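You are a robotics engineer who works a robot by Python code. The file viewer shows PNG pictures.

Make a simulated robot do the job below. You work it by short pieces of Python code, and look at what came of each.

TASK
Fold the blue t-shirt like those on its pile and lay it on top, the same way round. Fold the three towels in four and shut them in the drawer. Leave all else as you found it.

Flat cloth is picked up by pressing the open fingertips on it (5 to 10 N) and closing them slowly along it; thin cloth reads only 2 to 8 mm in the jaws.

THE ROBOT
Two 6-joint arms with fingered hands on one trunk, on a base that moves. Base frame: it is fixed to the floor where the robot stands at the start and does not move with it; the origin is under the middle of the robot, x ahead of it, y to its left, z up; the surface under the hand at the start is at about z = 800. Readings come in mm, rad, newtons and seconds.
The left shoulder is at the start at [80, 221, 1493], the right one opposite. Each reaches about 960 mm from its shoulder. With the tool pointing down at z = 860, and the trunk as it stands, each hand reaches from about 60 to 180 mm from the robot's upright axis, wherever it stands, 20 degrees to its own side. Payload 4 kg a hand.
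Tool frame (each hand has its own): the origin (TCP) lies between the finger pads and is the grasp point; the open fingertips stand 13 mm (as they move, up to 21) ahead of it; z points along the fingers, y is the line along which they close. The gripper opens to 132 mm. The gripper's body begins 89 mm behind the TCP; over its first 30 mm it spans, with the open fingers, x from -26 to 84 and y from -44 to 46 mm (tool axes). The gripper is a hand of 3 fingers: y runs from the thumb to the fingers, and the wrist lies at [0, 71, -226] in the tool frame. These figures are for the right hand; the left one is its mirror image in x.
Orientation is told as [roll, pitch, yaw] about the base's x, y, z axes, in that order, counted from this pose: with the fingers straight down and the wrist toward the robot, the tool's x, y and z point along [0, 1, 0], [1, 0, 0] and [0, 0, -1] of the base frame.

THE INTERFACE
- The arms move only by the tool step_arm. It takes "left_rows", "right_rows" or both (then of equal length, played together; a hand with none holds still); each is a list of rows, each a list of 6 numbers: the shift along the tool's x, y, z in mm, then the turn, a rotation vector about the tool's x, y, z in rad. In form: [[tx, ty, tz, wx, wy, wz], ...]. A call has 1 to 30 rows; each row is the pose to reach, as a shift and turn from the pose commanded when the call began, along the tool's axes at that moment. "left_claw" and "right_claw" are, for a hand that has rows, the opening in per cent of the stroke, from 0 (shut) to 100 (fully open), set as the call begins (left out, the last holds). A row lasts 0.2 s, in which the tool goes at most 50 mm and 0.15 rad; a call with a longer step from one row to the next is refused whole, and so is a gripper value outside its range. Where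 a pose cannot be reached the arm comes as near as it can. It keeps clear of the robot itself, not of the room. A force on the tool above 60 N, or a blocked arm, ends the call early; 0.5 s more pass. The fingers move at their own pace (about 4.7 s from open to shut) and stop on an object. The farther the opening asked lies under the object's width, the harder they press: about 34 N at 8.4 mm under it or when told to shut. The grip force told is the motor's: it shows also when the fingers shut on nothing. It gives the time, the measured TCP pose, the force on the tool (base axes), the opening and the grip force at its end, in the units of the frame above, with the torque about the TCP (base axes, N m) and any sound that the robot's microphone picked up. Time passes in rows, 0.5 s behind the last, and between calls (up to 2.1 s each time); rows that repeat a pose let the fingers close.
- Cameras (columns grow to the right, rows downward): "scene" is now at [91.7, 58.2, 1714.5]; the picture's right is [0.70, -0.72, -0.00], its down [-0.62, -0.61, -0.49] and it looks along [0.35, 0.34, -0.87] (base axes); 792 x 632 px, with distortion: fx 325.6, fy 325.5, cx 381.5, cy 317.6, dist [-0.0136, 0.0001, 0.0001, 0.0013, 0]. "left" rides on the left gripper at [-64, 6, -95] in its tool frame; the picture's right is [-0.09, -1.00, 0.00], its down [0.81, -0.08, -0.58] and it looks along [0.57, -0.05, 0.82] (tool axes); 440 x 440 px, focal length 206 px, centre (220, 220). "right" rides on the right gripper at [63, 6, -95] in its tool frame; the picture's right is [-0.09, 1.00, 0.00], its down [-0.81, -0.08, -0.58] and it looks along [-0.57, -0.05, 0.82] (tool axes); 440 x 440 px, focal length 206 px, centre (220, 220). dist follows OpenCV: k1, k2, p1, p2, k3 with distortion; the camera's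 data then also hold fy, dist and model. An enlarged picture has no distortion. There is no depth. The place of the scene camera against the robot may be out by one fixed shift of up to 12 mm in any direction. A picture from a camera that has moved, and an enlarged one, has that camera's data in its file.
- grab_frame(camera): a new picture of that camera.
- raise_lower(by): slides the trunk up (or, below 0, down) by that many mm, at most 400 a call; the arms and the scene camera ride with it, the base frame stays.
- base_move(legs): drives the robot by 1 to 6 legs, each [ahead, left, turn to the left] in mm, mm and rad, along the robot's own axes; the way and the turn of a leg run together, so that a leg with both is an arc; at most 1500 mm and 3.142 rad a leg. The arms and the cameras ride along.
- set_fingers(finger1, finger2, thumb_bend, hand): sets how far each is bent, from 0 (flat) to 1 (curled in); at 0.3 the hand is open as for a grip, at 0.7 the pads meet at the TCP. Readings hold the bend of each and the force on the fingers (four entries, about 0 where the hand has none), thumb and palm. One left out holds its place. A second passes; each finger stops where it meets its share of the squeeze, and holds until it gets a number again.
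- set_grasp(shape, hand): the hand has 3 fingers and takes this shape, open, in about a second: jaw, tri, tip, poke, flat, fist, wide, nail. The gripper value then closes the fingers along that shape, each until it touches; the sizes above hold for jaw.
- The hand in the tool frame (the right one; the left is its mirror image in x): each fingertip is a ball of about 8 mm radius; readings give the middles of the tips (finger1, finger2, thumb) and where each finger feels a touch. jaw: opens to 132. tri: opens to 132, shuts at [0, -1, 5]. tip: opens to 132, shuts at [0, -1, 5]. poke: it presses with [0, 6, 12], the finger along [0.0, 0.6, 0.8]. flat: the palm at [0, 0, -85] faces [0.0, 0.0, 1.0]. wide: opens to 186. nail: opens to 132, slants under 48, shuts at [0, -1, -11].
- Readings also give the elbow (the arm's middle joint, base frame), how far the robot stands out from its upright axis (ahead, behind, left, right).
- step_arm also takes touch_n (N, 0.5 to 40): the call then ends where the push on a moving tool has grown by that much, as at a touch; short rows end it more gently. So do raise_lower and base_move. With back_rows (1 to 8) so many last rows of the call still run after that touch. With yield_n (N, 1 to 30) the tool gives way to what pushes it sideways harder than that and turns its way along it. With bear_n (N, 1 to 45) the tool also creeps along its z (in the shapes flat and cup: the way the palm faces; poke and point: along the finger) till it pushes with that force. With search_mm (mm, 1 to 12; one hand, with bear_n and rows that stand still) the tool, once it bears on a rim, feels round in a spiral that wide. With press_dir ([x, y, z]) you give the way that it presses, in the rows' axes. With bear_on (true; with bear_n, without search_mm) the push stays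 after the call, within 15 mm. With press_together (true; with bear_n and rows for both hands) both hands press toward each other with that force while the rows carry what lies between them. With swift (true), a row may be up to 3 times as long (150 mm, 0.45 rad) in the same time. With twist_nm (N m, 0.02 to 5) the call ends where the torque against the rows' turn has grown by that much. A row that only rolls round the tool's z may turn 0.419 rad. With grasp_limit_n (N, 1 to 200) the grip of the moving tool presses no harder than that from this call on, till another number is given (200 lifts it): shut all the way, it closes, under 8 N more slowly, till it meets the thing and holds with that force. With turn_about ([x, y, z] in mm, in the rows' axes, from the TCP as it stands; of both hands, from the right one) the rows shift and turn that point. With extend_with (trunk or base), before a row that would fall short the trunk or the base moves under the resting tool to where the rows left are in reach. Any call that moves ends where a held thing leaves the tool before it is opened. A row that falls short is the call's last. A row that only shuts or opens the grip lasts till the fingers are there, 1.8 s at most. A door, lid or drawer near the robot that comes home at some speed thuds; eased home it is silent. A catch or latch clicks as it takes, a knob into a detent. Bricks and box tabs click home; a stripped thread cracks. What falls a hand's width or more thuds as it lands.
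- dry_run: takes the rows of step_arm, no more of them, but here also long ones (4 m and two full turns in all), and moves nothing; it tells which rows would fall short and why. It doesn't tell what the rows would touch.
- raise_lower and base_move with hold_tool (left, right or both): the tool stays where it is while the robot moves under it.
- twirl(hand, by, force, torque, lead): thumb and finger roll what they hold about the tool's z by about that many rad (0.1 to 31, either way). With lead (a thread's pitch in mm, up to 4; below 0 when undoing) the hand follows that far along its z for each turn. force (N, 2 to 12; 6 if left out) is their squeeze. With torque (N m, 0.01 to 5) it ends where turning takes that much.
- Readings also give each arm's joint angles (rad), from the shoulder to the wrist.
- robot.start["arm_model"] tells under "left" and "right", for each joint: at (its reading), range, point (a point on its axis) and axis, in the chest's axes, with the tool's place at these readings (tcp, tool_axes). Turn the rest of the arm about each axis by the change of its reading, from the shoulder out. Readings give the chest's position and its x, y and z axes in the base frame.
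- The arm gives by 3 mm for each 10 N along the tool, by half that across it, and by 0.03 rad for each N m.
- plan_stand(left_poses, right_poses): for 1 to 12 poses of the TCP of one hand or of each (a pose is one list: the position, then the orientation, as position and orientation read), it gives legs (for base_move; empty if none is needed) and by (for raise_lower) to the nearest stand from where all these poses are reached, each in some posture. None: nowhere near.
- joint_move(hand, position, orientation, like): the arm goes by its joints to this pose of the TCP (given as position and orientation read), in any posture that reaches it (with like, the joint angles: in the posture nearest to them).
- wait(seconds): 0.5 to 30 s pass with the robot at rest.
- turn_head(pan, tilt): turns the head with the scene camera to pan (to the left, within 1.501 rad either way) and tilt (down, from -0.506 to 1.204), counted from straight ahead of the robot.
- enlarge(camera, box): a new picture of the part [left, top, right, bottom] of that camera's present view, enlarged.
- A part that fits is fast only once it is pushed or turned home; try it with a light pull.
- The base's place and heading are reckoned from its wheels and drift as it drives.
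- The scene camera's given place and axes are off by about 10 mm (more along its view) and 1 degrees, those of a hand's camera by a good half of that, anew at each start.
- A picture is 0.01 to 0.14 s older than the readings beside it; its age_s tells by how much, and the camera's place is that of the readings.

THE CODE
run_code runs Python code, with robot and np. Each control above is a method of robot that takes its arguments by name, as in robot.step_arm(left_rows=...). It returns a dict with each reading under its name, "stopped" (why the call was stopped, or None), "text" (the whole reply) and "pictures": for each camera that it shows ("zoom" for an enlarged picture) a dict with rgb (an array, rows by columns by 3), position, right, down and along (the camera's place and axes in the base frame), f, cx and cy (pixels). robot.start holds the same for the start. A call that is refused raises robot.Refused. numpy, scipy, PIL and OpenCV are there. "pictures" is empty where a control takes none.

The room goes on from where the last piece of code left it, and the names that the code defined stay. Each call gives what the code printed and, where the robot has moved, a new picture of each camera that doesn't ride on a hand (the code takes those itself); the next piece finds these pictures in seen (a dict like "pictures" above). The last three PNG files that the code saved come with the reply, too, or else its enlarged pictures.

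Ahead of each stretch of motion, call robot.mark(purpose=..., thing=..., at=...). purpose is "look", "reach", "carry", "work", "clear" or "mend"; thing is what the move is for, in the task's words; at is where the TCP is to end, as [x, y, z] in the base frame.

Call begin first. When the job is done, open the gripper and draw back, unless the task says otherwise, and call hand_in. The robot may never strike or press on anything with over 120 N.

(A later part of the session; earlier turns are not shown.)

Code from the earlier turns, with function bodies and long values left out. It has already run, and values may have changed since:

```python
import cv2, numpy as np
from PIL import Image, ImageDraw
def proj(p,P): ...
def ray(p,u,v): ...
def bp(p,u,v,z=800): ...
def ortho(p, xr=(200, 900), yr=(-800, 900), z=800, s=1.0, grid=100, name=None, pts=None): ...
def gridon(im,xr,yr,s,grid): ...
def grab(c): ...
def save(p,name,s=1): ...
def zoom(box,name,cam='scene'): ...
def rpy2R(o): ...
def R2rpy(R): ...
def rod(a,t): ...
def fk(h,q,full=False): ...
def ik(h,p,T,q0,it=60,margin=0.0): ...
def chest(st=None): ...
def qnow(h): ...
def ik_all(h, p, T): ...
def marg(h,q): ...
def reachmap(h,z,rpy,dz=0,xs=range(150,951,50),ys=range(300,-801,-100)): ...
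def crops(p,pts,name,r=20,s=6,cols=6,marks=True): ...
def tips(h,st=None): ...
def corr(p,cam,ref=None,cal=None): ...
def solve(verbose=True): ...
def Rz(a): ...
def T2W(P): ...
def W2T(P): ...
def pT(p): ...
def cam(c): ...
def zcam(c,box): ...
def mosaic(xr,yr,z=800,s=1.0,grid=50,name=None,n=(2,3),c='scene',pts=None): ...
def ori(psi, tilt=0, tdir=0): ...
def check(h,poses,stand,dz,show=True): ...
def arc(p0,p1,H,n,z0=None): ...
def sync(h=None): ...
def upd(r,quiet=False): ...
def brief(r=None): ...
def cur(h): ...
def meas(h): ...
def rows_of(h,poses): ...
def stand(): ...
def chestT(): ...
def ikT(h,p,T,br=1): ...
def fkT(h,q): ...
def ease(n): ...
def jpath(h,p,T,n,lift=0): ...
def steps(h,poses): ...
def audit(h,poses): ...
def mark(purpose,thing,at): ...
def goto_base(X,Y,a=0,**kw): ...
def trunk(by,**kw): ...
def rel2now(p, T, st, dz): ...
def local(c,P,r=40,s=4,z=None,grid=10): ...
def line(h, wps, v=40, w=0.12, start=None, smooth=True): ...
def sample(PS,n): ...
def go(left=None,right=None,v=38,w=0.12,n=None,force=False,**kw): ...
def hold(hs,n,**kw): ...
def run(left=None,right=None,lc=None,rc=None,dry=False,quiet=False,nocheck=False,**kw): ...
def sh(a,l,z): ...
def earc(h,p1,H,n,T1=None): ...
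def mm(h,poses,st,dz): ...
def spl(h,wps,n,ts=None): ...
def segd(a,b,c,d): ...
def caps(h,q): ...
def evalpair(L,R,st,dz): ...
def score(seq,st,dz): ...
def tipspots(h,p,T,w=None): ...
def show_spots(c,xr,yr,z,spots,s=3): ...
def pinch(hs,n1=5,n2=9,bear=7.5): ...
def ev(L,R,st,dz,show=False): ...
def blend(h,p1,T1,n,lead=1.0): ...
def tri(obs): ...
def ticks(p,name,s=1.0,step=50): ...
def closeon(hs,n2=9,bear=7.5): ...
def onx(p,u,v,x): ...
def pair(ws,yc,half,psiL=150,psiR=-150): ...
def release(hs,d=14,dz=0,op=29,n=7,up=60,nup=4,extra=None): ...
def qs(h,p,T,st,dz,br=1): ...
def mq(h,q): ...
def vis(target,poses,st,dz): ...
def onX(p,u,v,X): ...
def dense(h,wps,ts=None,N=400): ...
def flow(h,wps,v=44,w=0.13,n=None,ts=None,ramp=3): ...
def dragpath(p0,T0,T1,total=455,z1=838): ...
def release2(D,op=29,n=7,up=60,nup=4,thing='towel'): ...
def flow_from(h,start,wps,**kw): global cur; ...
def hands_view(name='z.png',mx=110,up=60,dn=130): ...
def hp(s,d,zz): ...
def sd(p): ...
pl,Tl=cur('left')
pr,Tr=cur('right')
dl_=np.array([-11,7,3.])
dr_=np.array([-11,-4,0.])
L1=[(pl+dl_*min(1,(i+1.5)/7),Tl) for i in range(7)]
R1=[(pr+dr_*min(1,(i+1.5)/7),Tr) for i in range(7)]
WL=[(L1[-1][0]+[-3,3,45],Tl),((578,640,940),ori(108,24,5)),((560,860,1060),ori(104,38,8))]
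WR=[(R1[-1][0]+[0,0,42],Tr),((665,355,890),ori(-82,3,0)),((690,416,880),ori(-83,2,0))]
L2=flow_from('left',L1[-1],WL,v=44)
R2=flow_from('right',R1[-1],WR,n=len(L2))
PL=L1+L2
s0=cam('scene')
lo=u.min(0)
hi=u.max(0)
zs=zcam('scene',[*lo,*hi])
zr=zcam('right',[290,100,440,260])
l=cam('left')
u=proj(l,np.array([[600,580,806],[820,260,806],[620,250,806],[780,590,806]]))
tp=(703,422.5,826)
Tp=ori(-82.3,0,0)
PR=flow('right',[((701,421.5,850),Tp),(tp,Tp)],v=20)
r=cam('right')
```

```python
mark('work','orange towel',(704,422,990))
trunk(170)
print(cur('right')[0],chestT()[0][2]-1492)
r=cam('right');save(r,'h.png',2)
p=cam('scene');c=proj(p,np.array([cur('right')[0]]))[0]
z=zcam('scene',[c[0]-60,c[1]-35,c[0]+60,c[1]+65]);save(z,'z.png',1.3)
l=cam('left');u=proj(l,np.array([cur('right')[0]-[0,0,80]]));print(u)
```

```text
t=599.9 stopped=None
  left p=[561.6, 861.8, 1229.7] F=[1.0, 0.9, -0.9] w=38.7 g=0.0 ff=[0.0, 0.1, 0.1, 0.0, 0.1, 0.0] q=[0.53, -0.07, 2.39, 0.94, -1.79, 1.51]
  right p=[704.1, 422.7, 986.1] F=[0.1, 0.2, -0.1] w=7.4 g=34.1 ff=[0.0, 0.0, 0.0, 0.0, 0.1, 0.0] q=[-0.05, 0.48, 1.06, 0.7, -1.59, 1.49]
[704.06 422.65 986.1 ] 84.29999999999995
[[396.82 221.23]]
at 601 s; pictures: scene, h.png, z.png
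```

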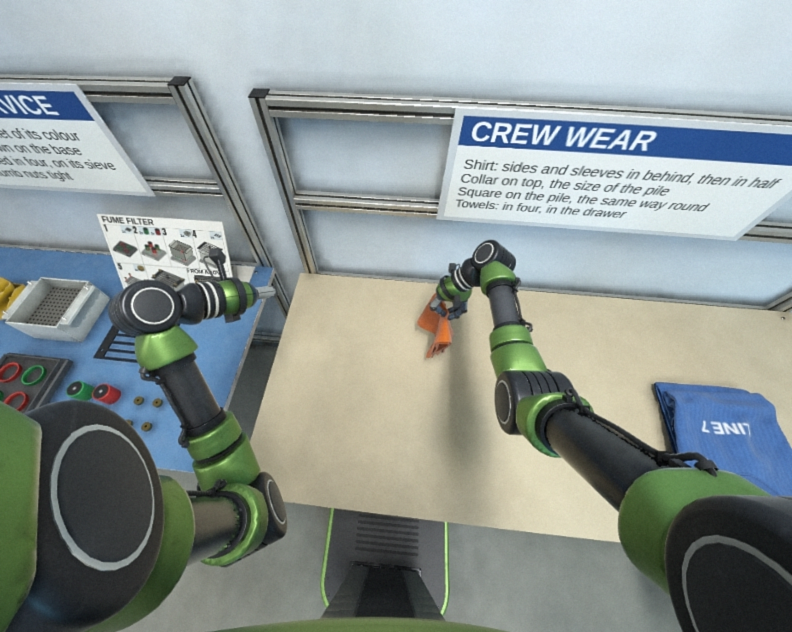

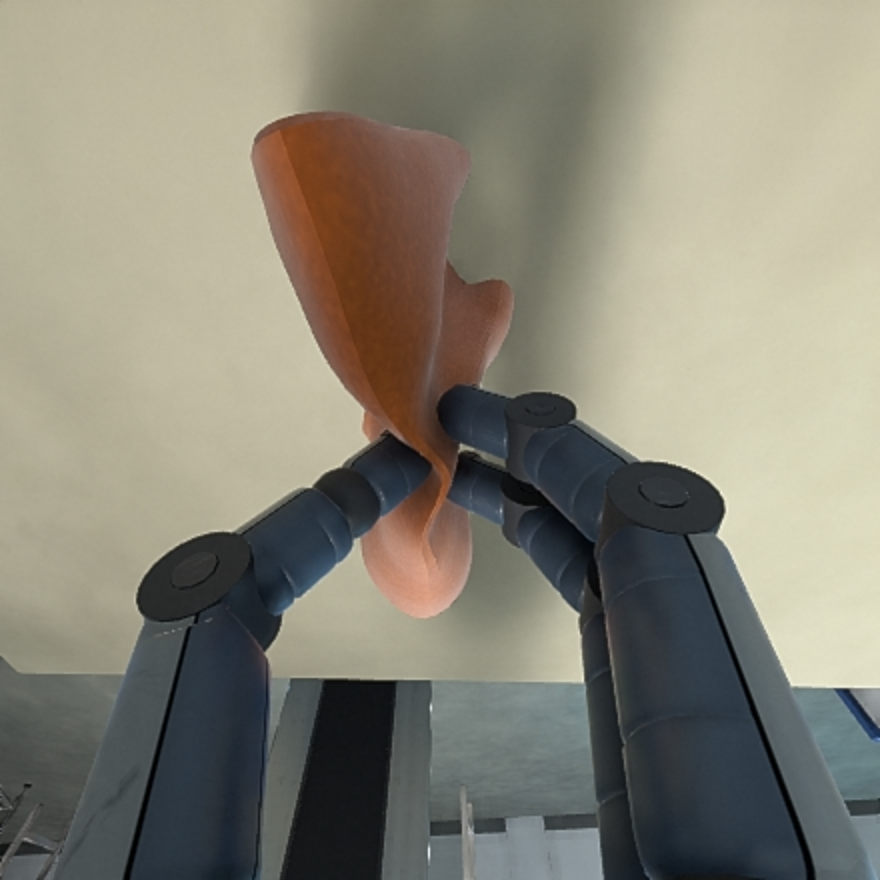

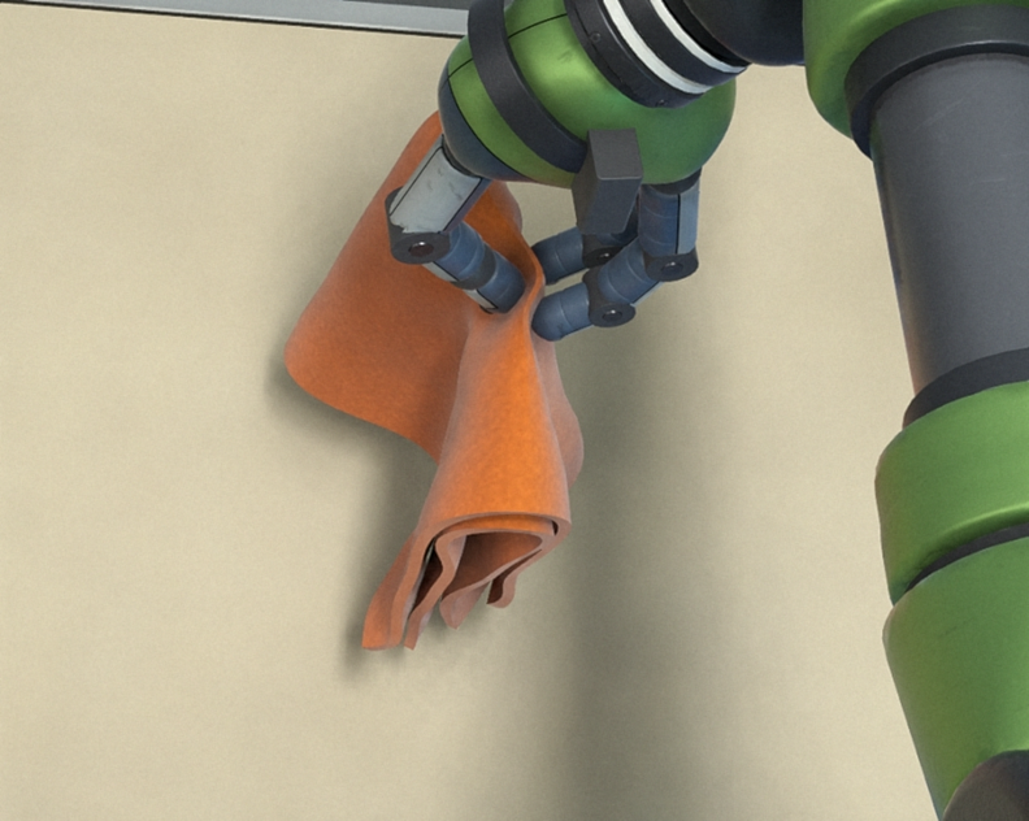

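```python
pr,Tr=cur('right')
W=[((690,405,1050),ori(-85,2,0)),((668,365,1108),ori(-92,5,-5))]
PR=flow('right',W,v=36);audit('right',PR)
mark('carry','orange towel',W[-1][0])
run(None,PR)
r=cam('right');save(r,'h.png',2)
p=cam('scene');c=proj(p,np.array([cur('right')[0]]))[0]
z=zcam('scene',[c[0]-65,c[1]-35,c[0]+65,c[1]+75]);save(z,'z.png',1.3)
l=cam('left');u=proj(l,np.array([cur('right')[0]-[0,0,80]]));print(u)
zl=zcam('left',[330,130,440,260]);save(zl,'l.png',2)
```

```text
right n 7 steps [31.57  0.05] min margin 0.19 at 6 min z 994 elbow z 1232
t=602.9 stopped=None
  left p=[561.5, 861.4, 1230.5] F=[1.2, 1.0, -0.8] w=38.7 g=0.0 ff=[0.0, 0.0, 0.1, 0.0, 0.0, 0.0] q=[0.53, -0.07, 2.39, 0.94, -1.79, 1.51]
  right p=[667.6, 365.1, 1108.5] F=[0.2, 0.7, 0.0] w=7.4 g=34.3 ff=[0.1, 0.0, 0.0, 0.1, 0.0, 0.0] q=[0.06, 0.32, 1.67, 0.73, -1.83, 1.77]
  TEXT: right joints allow a turn about the tool's z of: [1.222, -0.175]
[[484.67 247.86]]
at 603 s; pictures: scene, h.png, z.png, l.png
```

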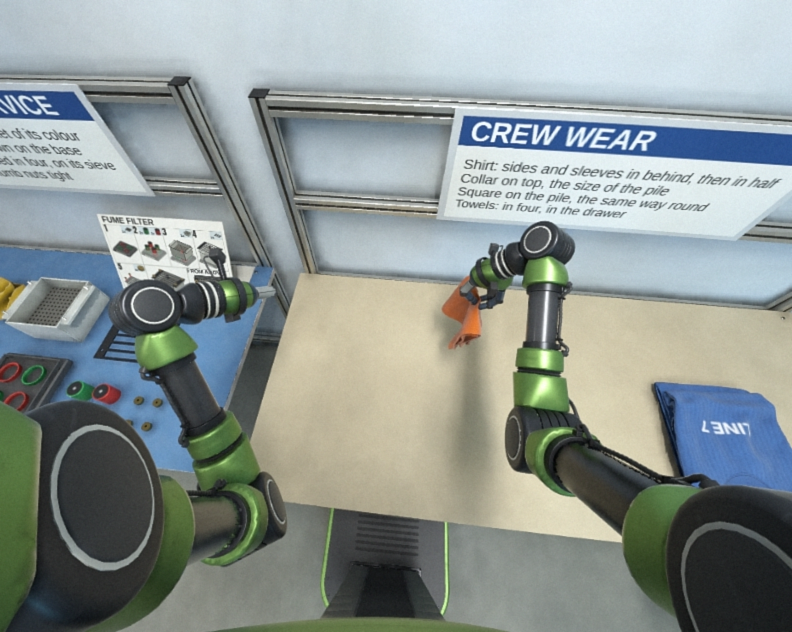

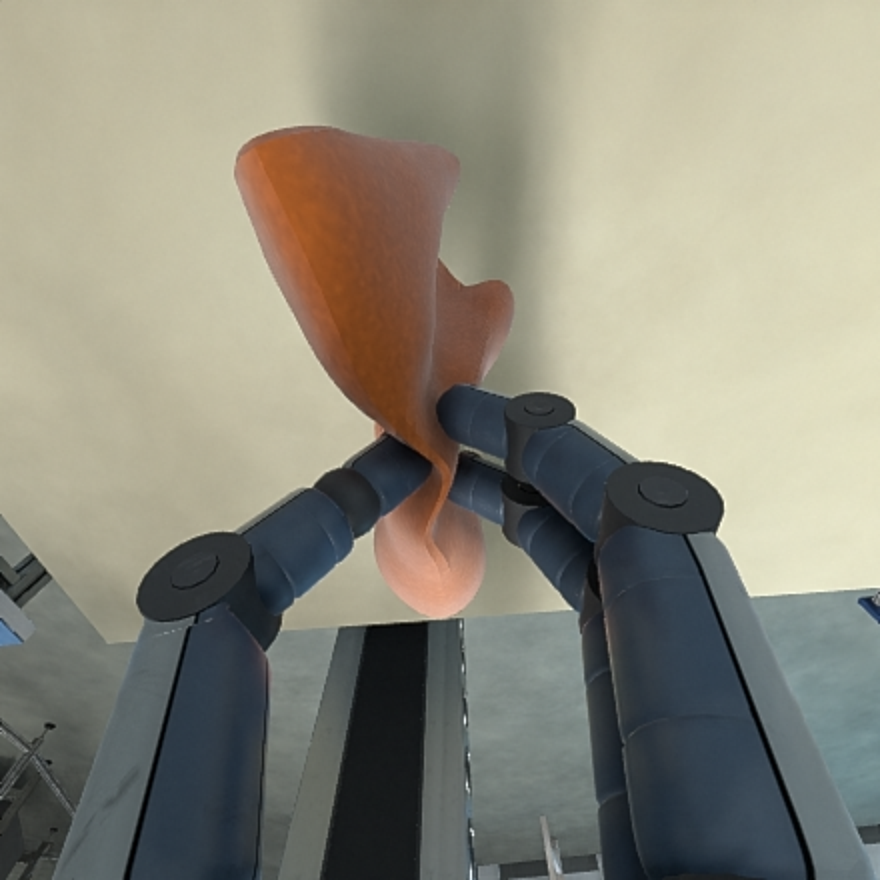

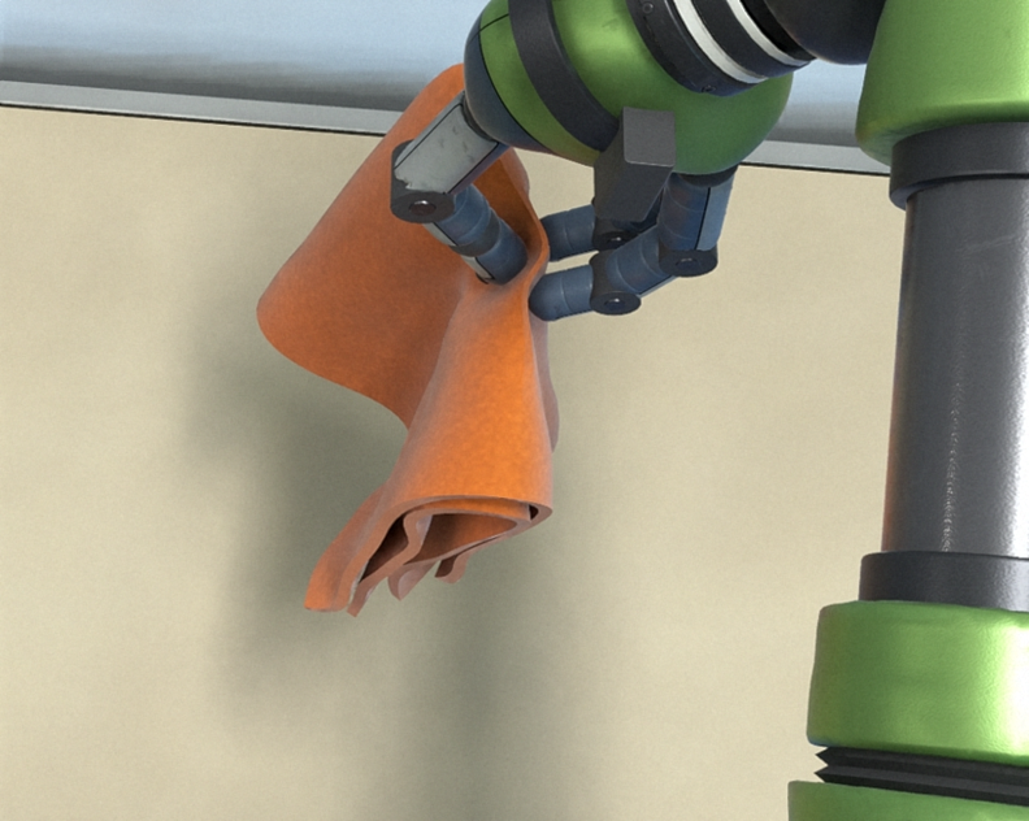

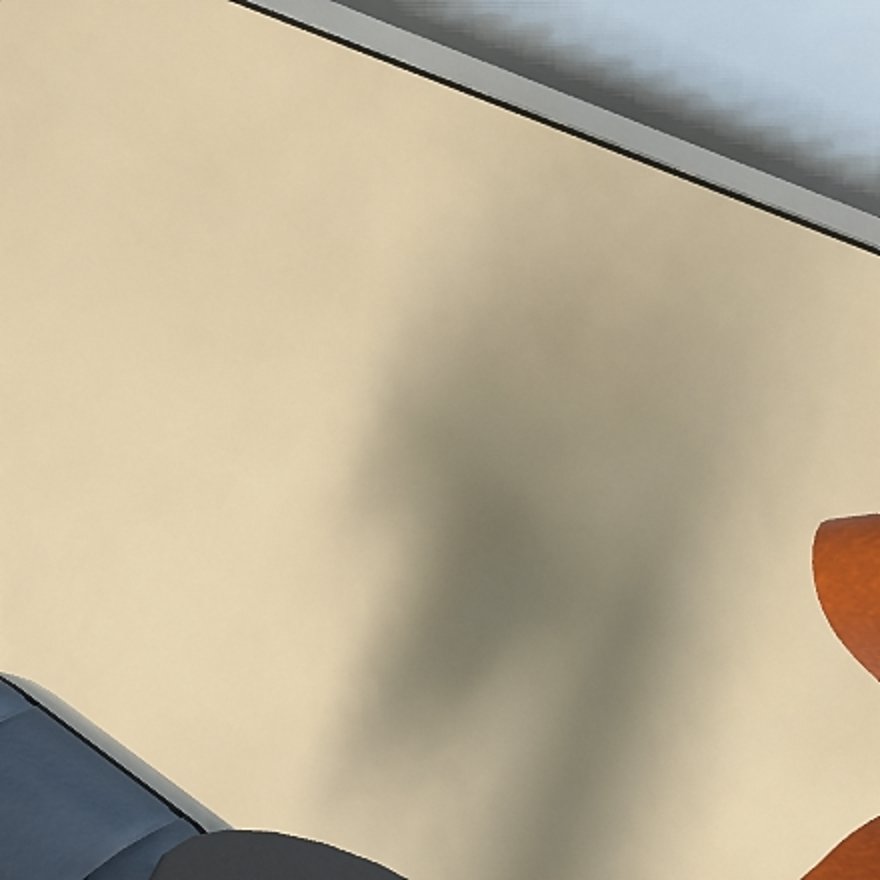

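```python
z2=zcam('scene',[c[0]-42,c[1]+15,c[0]+12,c[1]+58]);save(z2,'z.png',1.3)
import glob,os
print(sorted(glob.glob('*.png'),key=os.path.getmtime))
```

```text
['left.png', 'right.png', 'z1.png', 'z2.png', 'z3.png', 'o1.png', 'o0.png', 'c.png', 'a.png', 'b.png', 'r.png', 's.png', 'o.png', 'm.png', 'h.png', 'l.png', 'z.png']
at 603 s; pictures: z.png
```

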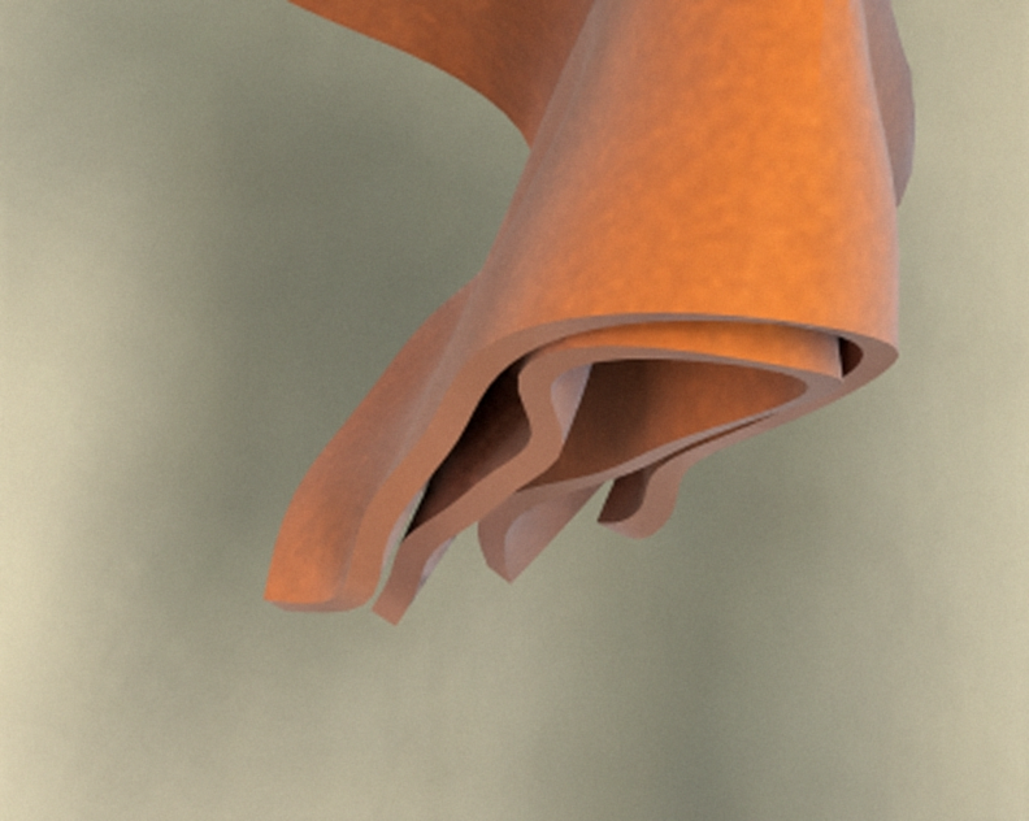

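```python
mark('carry','orange towel',(395,-370,1108))
goto_base(10,110,-0.6)
upd(robot.turn_head(pan=-0.45,tilt=1.1),True)
print(cur('right')[0],cur('left')[0])
mosaic((-200,260),(-760,-330),z=750,s=2,name='m.png')
p=cam('scene');c=proj(p,np.array([cur('right')[0]]))[0]
z=zcam('scene',[c[0]-65,c[1]-35,c[0]+65,c[1]+75]);save(z,'z.png',1.3)
```

```text
t=606.2 stopped=None
  left p=[590.9, 90.0, 1230.3] F=[1.7, -0.5, -0.4] w=38.7 g=0.1 ff=[0.0, 0.0, 0.0, 0.0, 0.1, 0.0] q=[0.54, -0.07, 2.39, 0.95, -1.79, 1.51]
  right p=[388.7, -376.2, 1109.2] F=[0.2, -0.4, 0.0] w=7.4 g=33.9 ff=[0.1, 0.0, 0.1, 0.0, 0.0, 0.0] q=[0.06, 0.32, 1.67, 0.73, -1.83, 1.78]
  stand [ 10.03 105.76  -0.61]
[ 388.66 -376.23 1109.2 ] [ 590.92   90.01 1230.3 ]
at 608 s; pictures: scene, m.png, z.png
```

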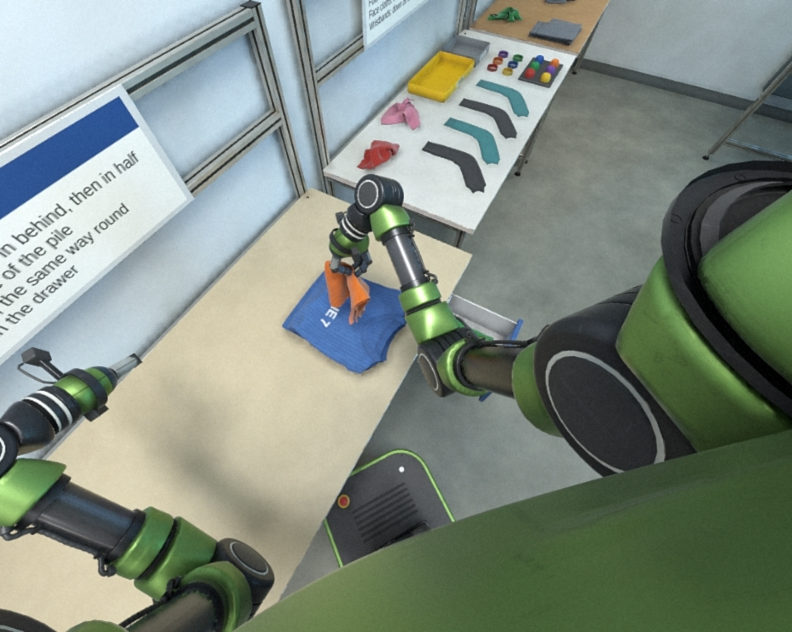

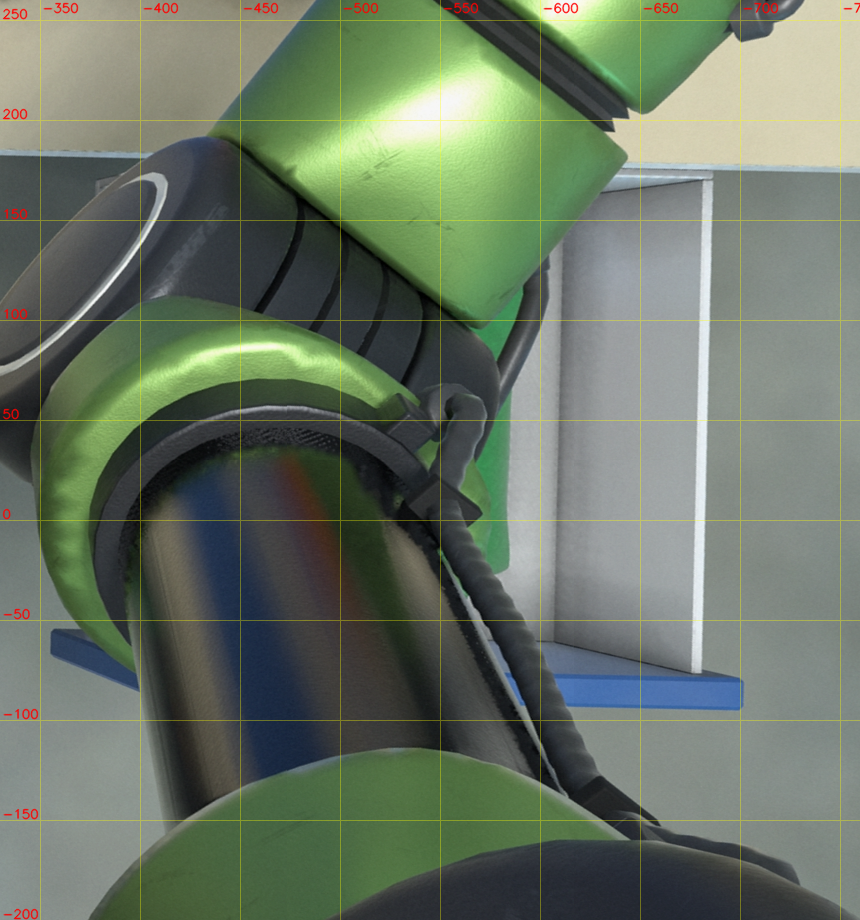

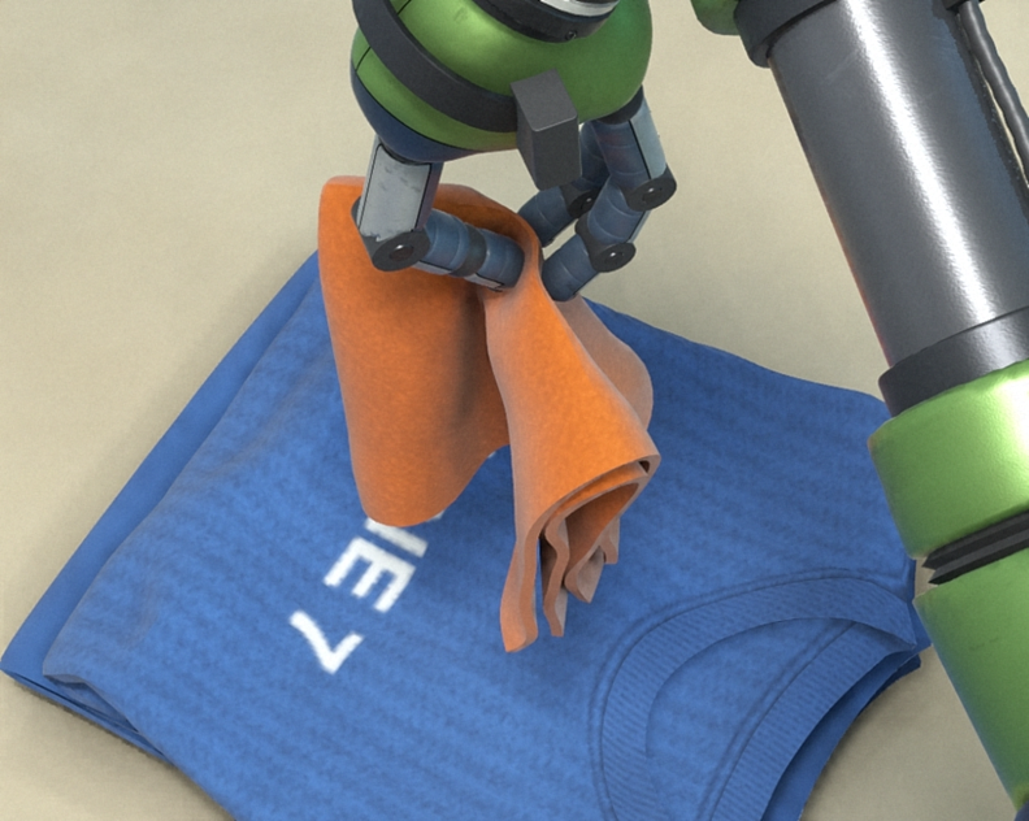

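```python
W=[((300,-455,1112),ori(-148,3,-50)),((118,-540,1110),ori(180))]
PR=flow('right',W,v=36,w=0.1);audit('right',PR)
mark('carry','orange towel',W[-1][0])
run(None,PR)
r=cam('right');save(r,'h.png',2)
p=cam('scene');c=proj(p,np.array([cur('right')[0]]))[0]
z=zcam('scene',[c[0]-75,c[1]-45,c[0]+85,c[1]+105]);save(z,'z.png',1.3)
Image.fromarray(show_spots('right',(-120,220),(-720,-360),690,[],2.6)).save('o.png')
```

```text
right n 12 steps [34.98  0.1 ] min margin 0.19 at 0 min z 1109 elbow z 1214
t=611.7 stopped=None
  left p=[588.9, 86.2, 1231.1] F=[1.7, 0.1, -0.5] w=38.7 g=0.0 ff=[0.1, 0.0, 0.1, 0.0, 0.1, 0.1] q=[0.53, -0.07, 2.39, 0.95, -1.79, 1.51]
  right p=[117.1, -542.0, 1108.5] F=[0.7, 0.0, -0.1] w=7.4 g=33.5 ff=[0.0, 0.0, 0.0, 0.0, 0.0, 0.1] q=[0.74, 0.18, 1.85, 0.7, -1.79, 2.04]
  TEXT: right joints allow a turn about the tool's z of: [1.047, -0.349]
at 613 s; pictures: scene, h.png, z.png, o.png
```

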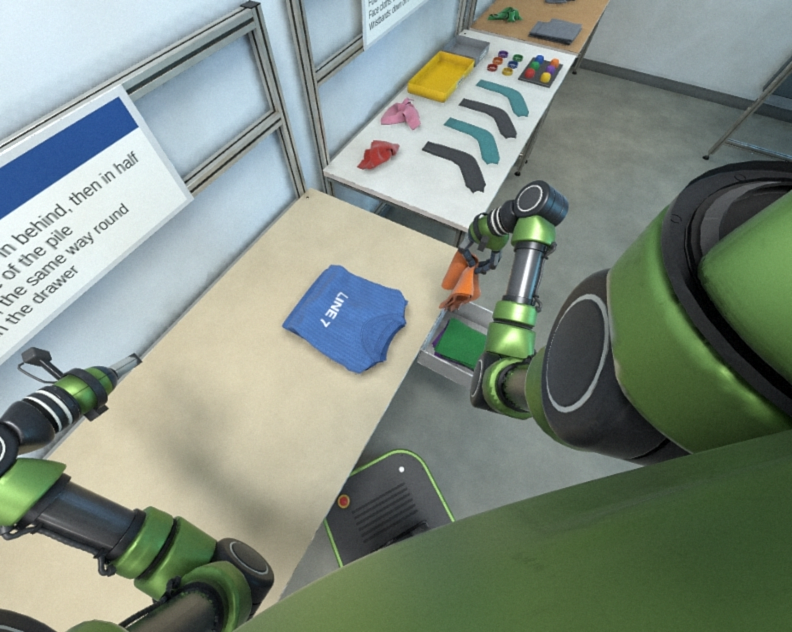

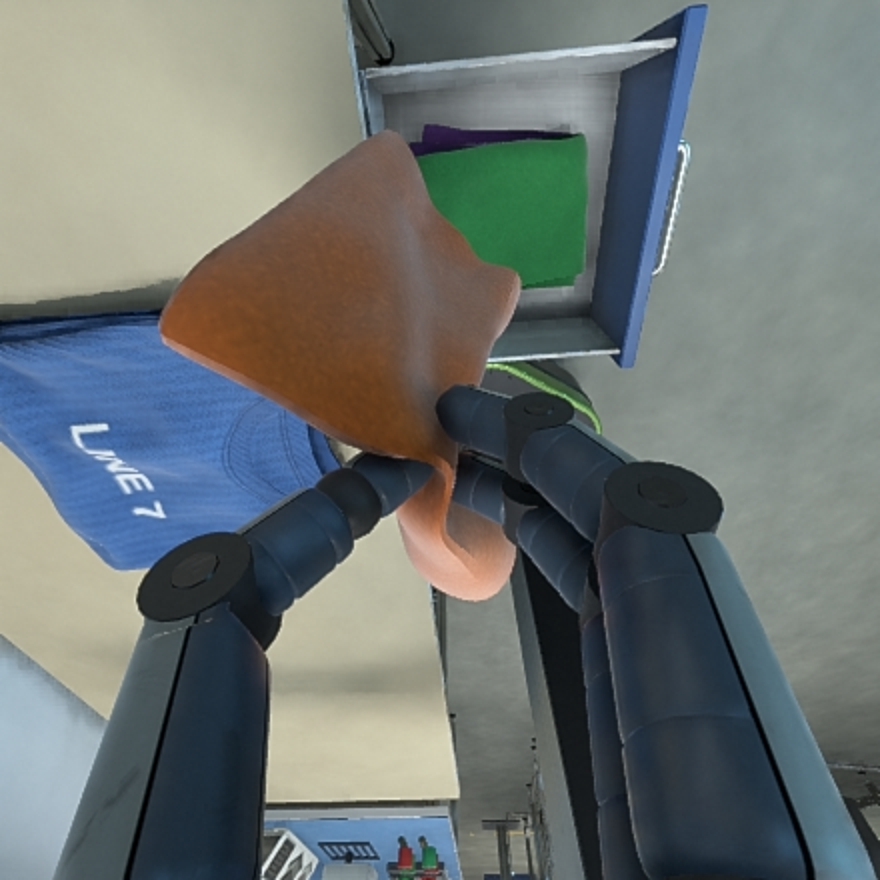

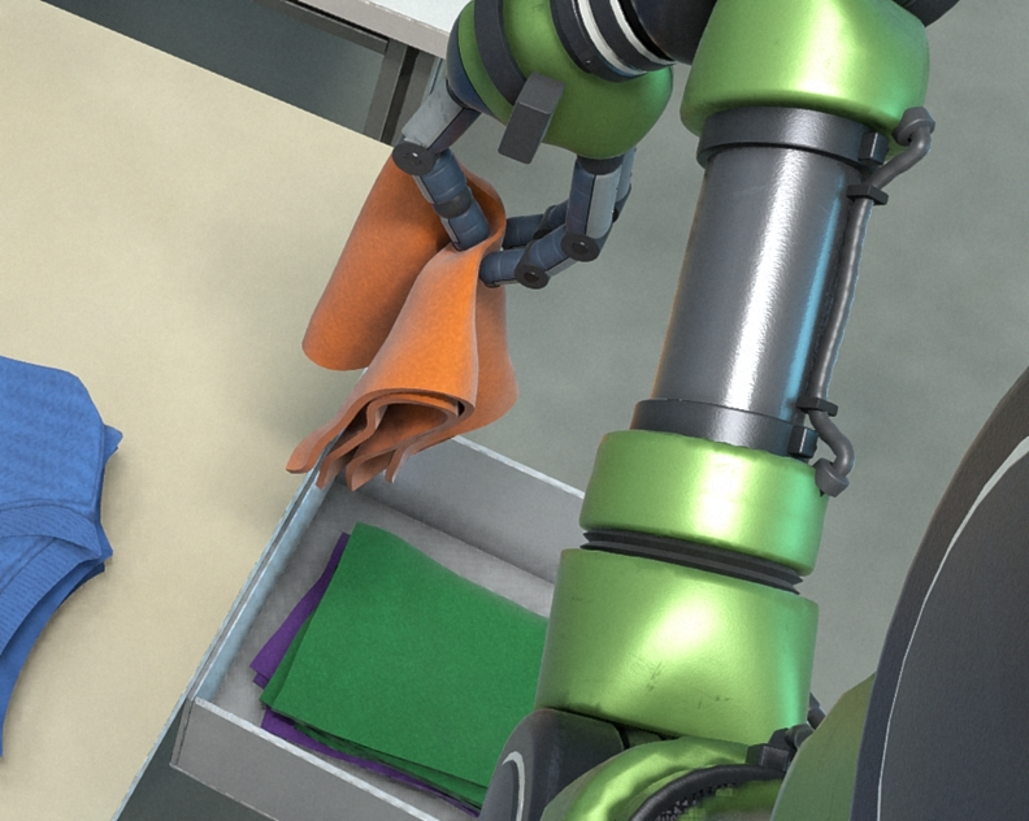

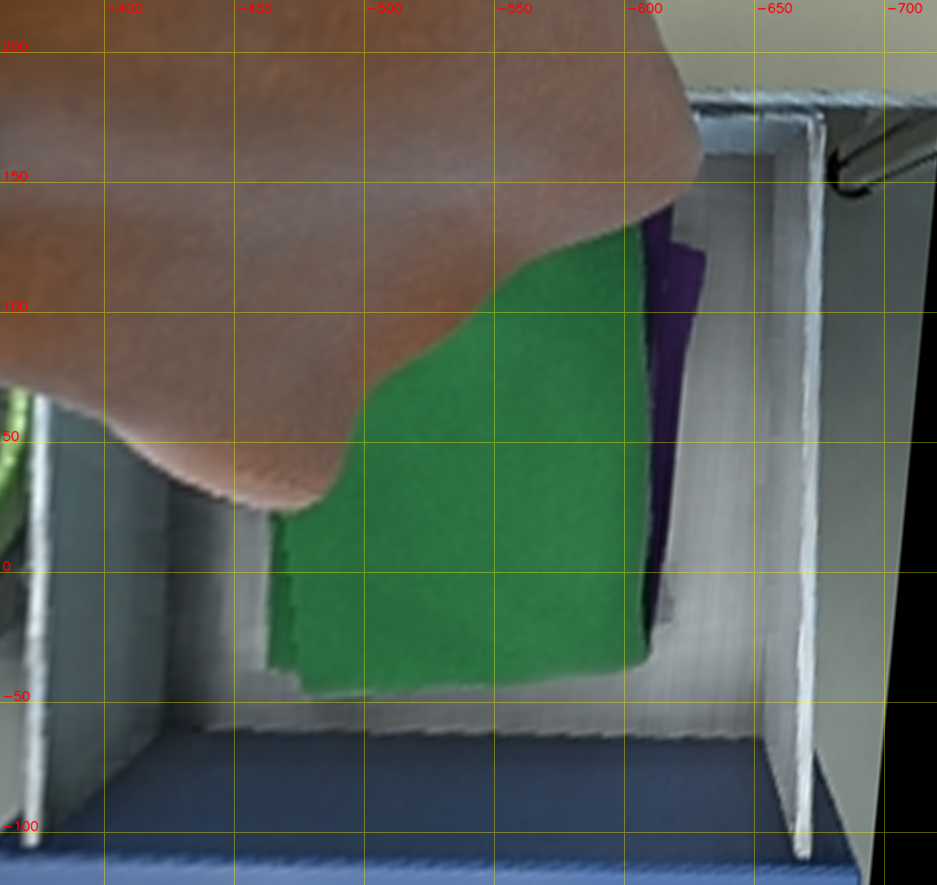

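```python
print('far bottom',tri([(z,(308/1.3,352/1.3)),(r,(385/2,131/2))]))
print('spine bottom',tri([(z,(518/1.3,392/1.3)),(r,(520/2,275/2))]))
print('near top',tri([(z,(440/1.3,395/1.3)),(r,(470/2,598/2))]))
for nm,u in (('near corner',(288,468)),('c2',(352,490)),('far bottom',(308,352))):
    print(nm,[np.round(bp(z,u[0]/1.3,u[1]/1.3,zz)[:2]).tolist() for zz in (930,950,970,990)])
print('far top',[np.round(bp(r,161/2,325/2,zz)).tolist() for zz in (1060,1080,1100,1120)])
st=stand()
for ps,wp in ((-90,[(50,-460,870),(50,-530,790),(50,-600,718)]),(90,[(50,-620,870),(50,-550,790),(50,-480,718)]),(180,[(125,-540,870),(60,-540,790),(-10,-540,718)])):
    for dz in (-135,-80,0):
        print(ps,dz,[[round(mq('right',qs('right',w,ori(ps,t,td),st,dz,br)),2) for w in wp] for t,td,br in ((0,0,1),(0,0,0),(15,-90,1),(15,-90,0),(25,-90,1))])
```

```text
far bottom (array([ 173.52, -621.6 ,  860.11]), [29.4, 29.4])
spine bottom (array([  76.97, -557.54,  995.35]), [1.6, 1.6])
near top (array([ 109.57, -461.34, 1101.46]), [0.9, 0.9])
near corner [[172.0, -498.0], [170.0, -486.0], [168.0, -473.0], [166.0, -461.0]]
c2 [[136.0, -502.0], [134.0, -489.0], [133.0, -477.0], [132.0, -465.0]]
far bottom [[194.0, -574.0], [191.0, -560.0], [188.0, -546.0], [185.0, -532.0]]
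far top [[210.0, -569.0, 1060.0], [196.0, -575.0, 1080.0], [181.0, -581.0, 1100.0], [167.0, -587.0, 1120.0]]
-90 -135 [[np.float64(-0.63), np.float64(-0.36), np.float64(0.0)], [np.float64(-0.63), np.float64(-0.36), np.float64(-0.15)], [np.float64(-0.45), np.float64(-0.19), np.float64(0.09)], [np.float64(-0.45), np.float64(-0.19), np.float64(-0.19)], [np.float64(-0.29), np.float64(-0.04), np.float64(0.21)]]
-90 -80 [[np.float64(-0.49), np.float64(-0.2), -9], [np.float64(-0.49), np.float64(-0.2), -9], [np.float64(-0.29), np.float64(-0.04), np.float64(0.23)], [np.float64(-0.29), np.float64(-0.17), np.float64(-0.19)], [np.float64(-0.12), np.float64(0.12), np.float64(0.33)]]
-90 0 [[np.float64(-0.26), np.float64(0.08), -9], [np.float64(-0.26), np.float64(-0.13), -9], [np.float64(-0.06), np.float64(0.21), -9], [np.float64(-0.14), np.float64(-0.18), -9], [np.float64(0.11), np.float64(0.36), np.float64(0.06)]]
90 -135 [[np.float64(0.09), np.float64(0.18), np.float64(0.25)], [np.float64(-0.11), np.float64(-0.07), np.float64(0.01)], [np.float64(0.17), np.float64(0.28), np.float64(0.13)], [np.float64(-0.01), np.float64(0.11), np.float64(0.13)], [np.float64(0.27), np.float64(0.2), np.float64(0.07)]]
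90 -80 [[np.float64(0.12), np.float64(0.22), np.float64(0.28)], [np.float64(-0.1), np.float64(-0.05), np.float64(0.05)], [np.float64(0.23), np.float64(0.29), np.float64(0.17)], [np.float64(0.03), np.float64(0.18), np.float64(0.17)], [np.float64(0.38), np.float64(0.22), np.float64(0.13)]]
90 0 [[np.float64(0.17), np.float64(0.3), np.float64(0.37)], [np.float64(-0.08), np.float64(0.01), np.float64(0.18)], [np.float64(0.34), np.float64(0.31), np.float64(0.23)], [np.float64(0.12), np.float64(0.31), np.float64(0.23)], [np.float64(0.3), np.float64(0.21), np.float64(0.25)]]
180 -135 [[np.float64(0.28), np.float64(0.36), np.float64(0.42)], [np.float64(0.28), np.float64(0.36), np.float64(0.41)], [np.float64(0.48), np.float64(0.4), np.float64(0.4)], [np.float64(0.31), np.float64(0.38), np.float64(0.4)], [np.float64(0.38), np.float64(0.3), np.float64(0.31)]]
180 -80 [[np.float64(0.41), np.float64(0.49), np.float64(0.39)], [np.float64(0.39), np.float64(0.41), np.float64(0.39)], [np.float64(0.44), np.float64(0.4), np.float64(0.43)], [np.float64(0.32), np.float64(0.4), np.float64(0.43)], [np.float64(0.35), np.float64(0.31), np.float64(0.34)]]
180 0 [[np.float64(0.5), np.float64(0.37), np.float64(0.17)], [np.float64(0.4), np.float64(0.37), np.float64(0.17)], [np.float64(0.44), np.float64(0.45), np.float64(0.28)], [np.float64(0.36), np.float64(0.45), np.float64(0.28)], [np.float64(0.35), np.float64(0.36), np.float64(0.31)]]
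at 613 s; pictures: none, as the robot has not moved
```

```python
W=[((80,-572,1085),ori(135,10,-80)),((47,-585,1050),ori(90,20,-90))]
PR=flow('right',W,v=30,w=0.11);m=audit('right',PR)
print(np.round(ikT('right',*PR[-1]),2))
assert m>0.05
mark('carry','orange towel',W[-1][0])
run(None,PR)
r=cam('right');save(r,'h.png',2)
p=cam('scene');c=proj(p,np.array([cur('right')[0]]))[0]
z=zcam('scene',[c[0]-75,c[1]-45,c[0]+85,c[1]+105]);save(z,'z.png',1.3)
```

```text
right n 18 steps [7.56 0.1 ] min margin -0.10 at 13 min z 1050 elbow z 1199
[ 0.65 -0.13  1.92 -0.37 -0.8  -2.72]
Traceback (most recent call last):
  File "code203", line 4, in <module>
    assert m>0.05
           ^^^^^^
AssertionError
at 613 s; pictures: none, as the robot has not moved
```

```python
W=[((80,-538,1020),ori(180,26,0))]
PR=flow('right',W,v=24,w=0.09);m=audit('right',PR)
assert m>0.05
mark('carry','orange towel',W[-1][0])
run(None,PR)
r=cam('right');save(r,'h.png',2)
p=cam('scene');c=proj(p,np.array([cur('right')[0]]))[0]
z=zcam('scene',[c[0]-75,c[1]-45,c[0]+65,c[1]+85]);save(z,'z.png',1.3)
```

```text
right n 8 steps [17.77  0.08] min margin 0.23 at 0 min z 1020 elbow z 1205
t=614.9 stopped=None
  left p=[588.9, 86.2, 1231.1] F=[1.5, 0.1, -0.4] w=38.7 g=0.0 ff=[0.0, 0.0, 0.1, 0.1, 0.0, 0.0] q=[0.53, -0.07, 2.39, 0.94, -1.79, 1.51]
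  right p=[79.3, -539.8, 1018.6] F=[1.3, 0.3, 0.7] w=7.4 g=34.6 ff=[0.0, 0.0, 0.0, 0.0, 0.0, 0.1] q=[1.04, 0.1, 1.54, 1.16, -1.68, 1.6]
  TEXT: right joints allow a turn about the tool's z of: [1.222, -0.524]
at 615 s; pictures: scene, h.png, z.png
```

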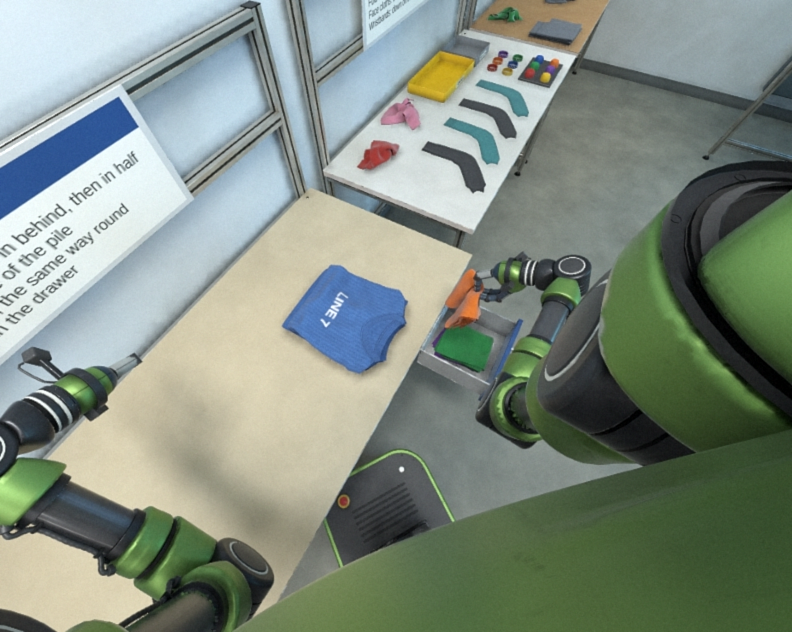

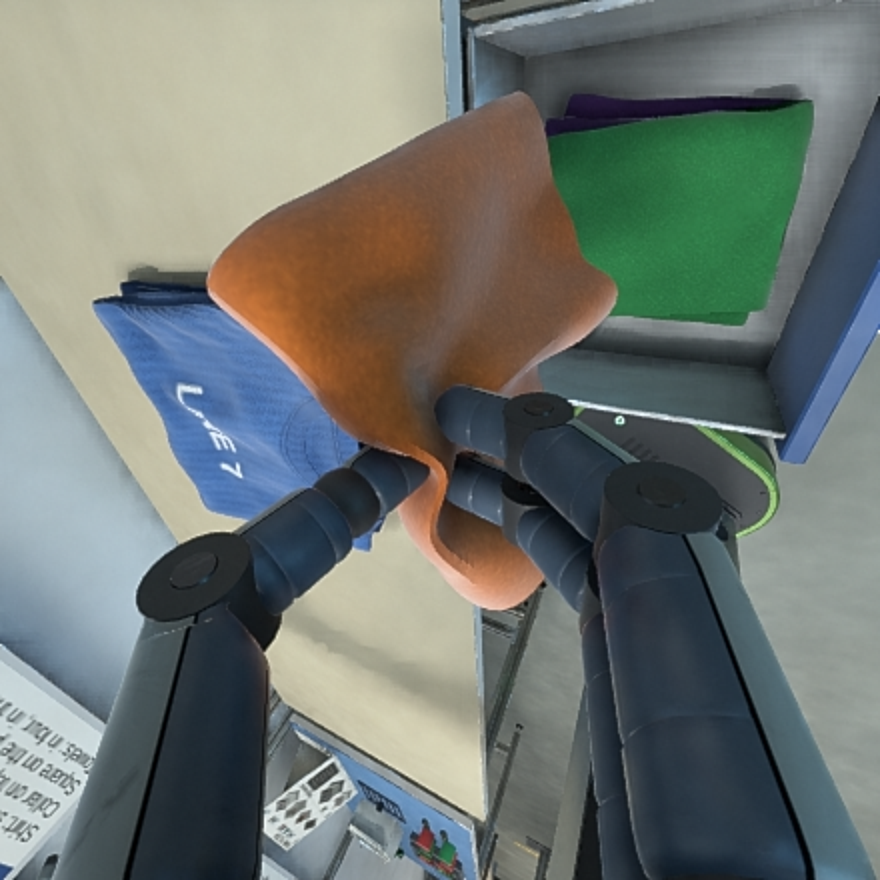

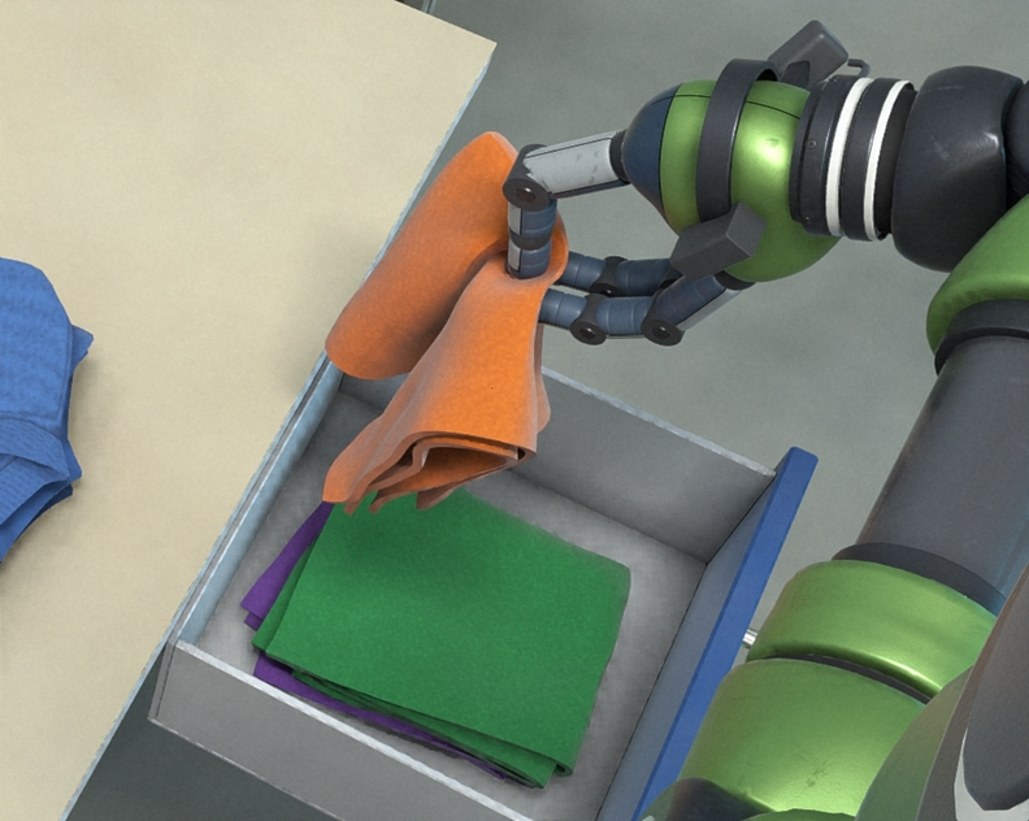

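```python
P0=meas('right')[0]
def on_sphere(p,u,R):
    d=ray(p,*u);o=np.array(p['position'])-P0;b=d@o;disc=b*b-(o@o-R*R)
    return np.round(p['position']+d*(-b+np.sqrt(max(disc,0))))
for nm,u,R in (('far thumb',(335,362),170),('near thumb',(325,499),170),('near thumb2',(375,510),170),('near finger',(422,505),170),('near top',(480,440),90)):
    print(nm,on_sphere(z,(u[0]/1.3,u[1]/1.3),R))
print('far finger',on_sphere(r,(522/2,95/2),170))
print('far top',tri([(z,(492/1.3,133/1.3)),(r,(210/2,280/2))]))
print('spine',tri([(z,(549/1.3,410/1.3)),(r,(616/2,295/2))]))
print('green',tri([(z,(629/1.3,569/1.3)),(r,(812/2,101/2))]))
for nm,u in (('green fr',(629,569)),('green fl',(572,770)),('green bl',(270,655))): print(nm,np.round(bp(z,u[0]/1.3,u[1]/1.3,690)))
print('rim front far',tri([(z,(775/1.3,472/1.3))]*1+[(r,(879/2,0))]))
print('rim back far (hand cam)',np.round(bp(r,470/2,33/2,755)),'table edge',np.round(bp(r,447/2,60/2,802)),np.round(bp(z,300/1.3,385/1.3,802)))
print('front inner',np.round(bp(z,775/1.3,472/1.3,755)),'near rim',np.round(bp(z,178/1.3,644/1.3,755)))
mosaic((-140,220),(-720,-360),z=690,s=2.6,name='m.png')
```

```text
far thumb [ 160. -554.  869.]
near thumb [ 133. -479.  869.]
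near thumb2 [ 109. -491.  859.]
near finger [  89. -508.  852.]
near top [  78. -506.  935.]
far finger [  99. -624.  872.]
far top (array([ 128.27, -590.39, 1033.27]), [3.8, 3.8])
spine (array([  50.16, -552.01,  910.07]), [4.2, 4.2])
green (array([ -30.61, -610.32,  704.78]), [2.3, 2.3])
green fr [ -30. -618.  690.]
green fl [ -43. -487.  690.]
green bl [ 131. -470.  690.]
rim front far (array([ -48.99, -643.32,  797.55]), [19.3, 19.3])
rim back far (hand cam) [ 169. -667.  755.] table edge [ 165. -650.  802.] [ 177. -573.  802.]
front inner [ -75. -677.  755.] near rim [ 174. -423.  755.]
at 616 s; pictures: m.png
```

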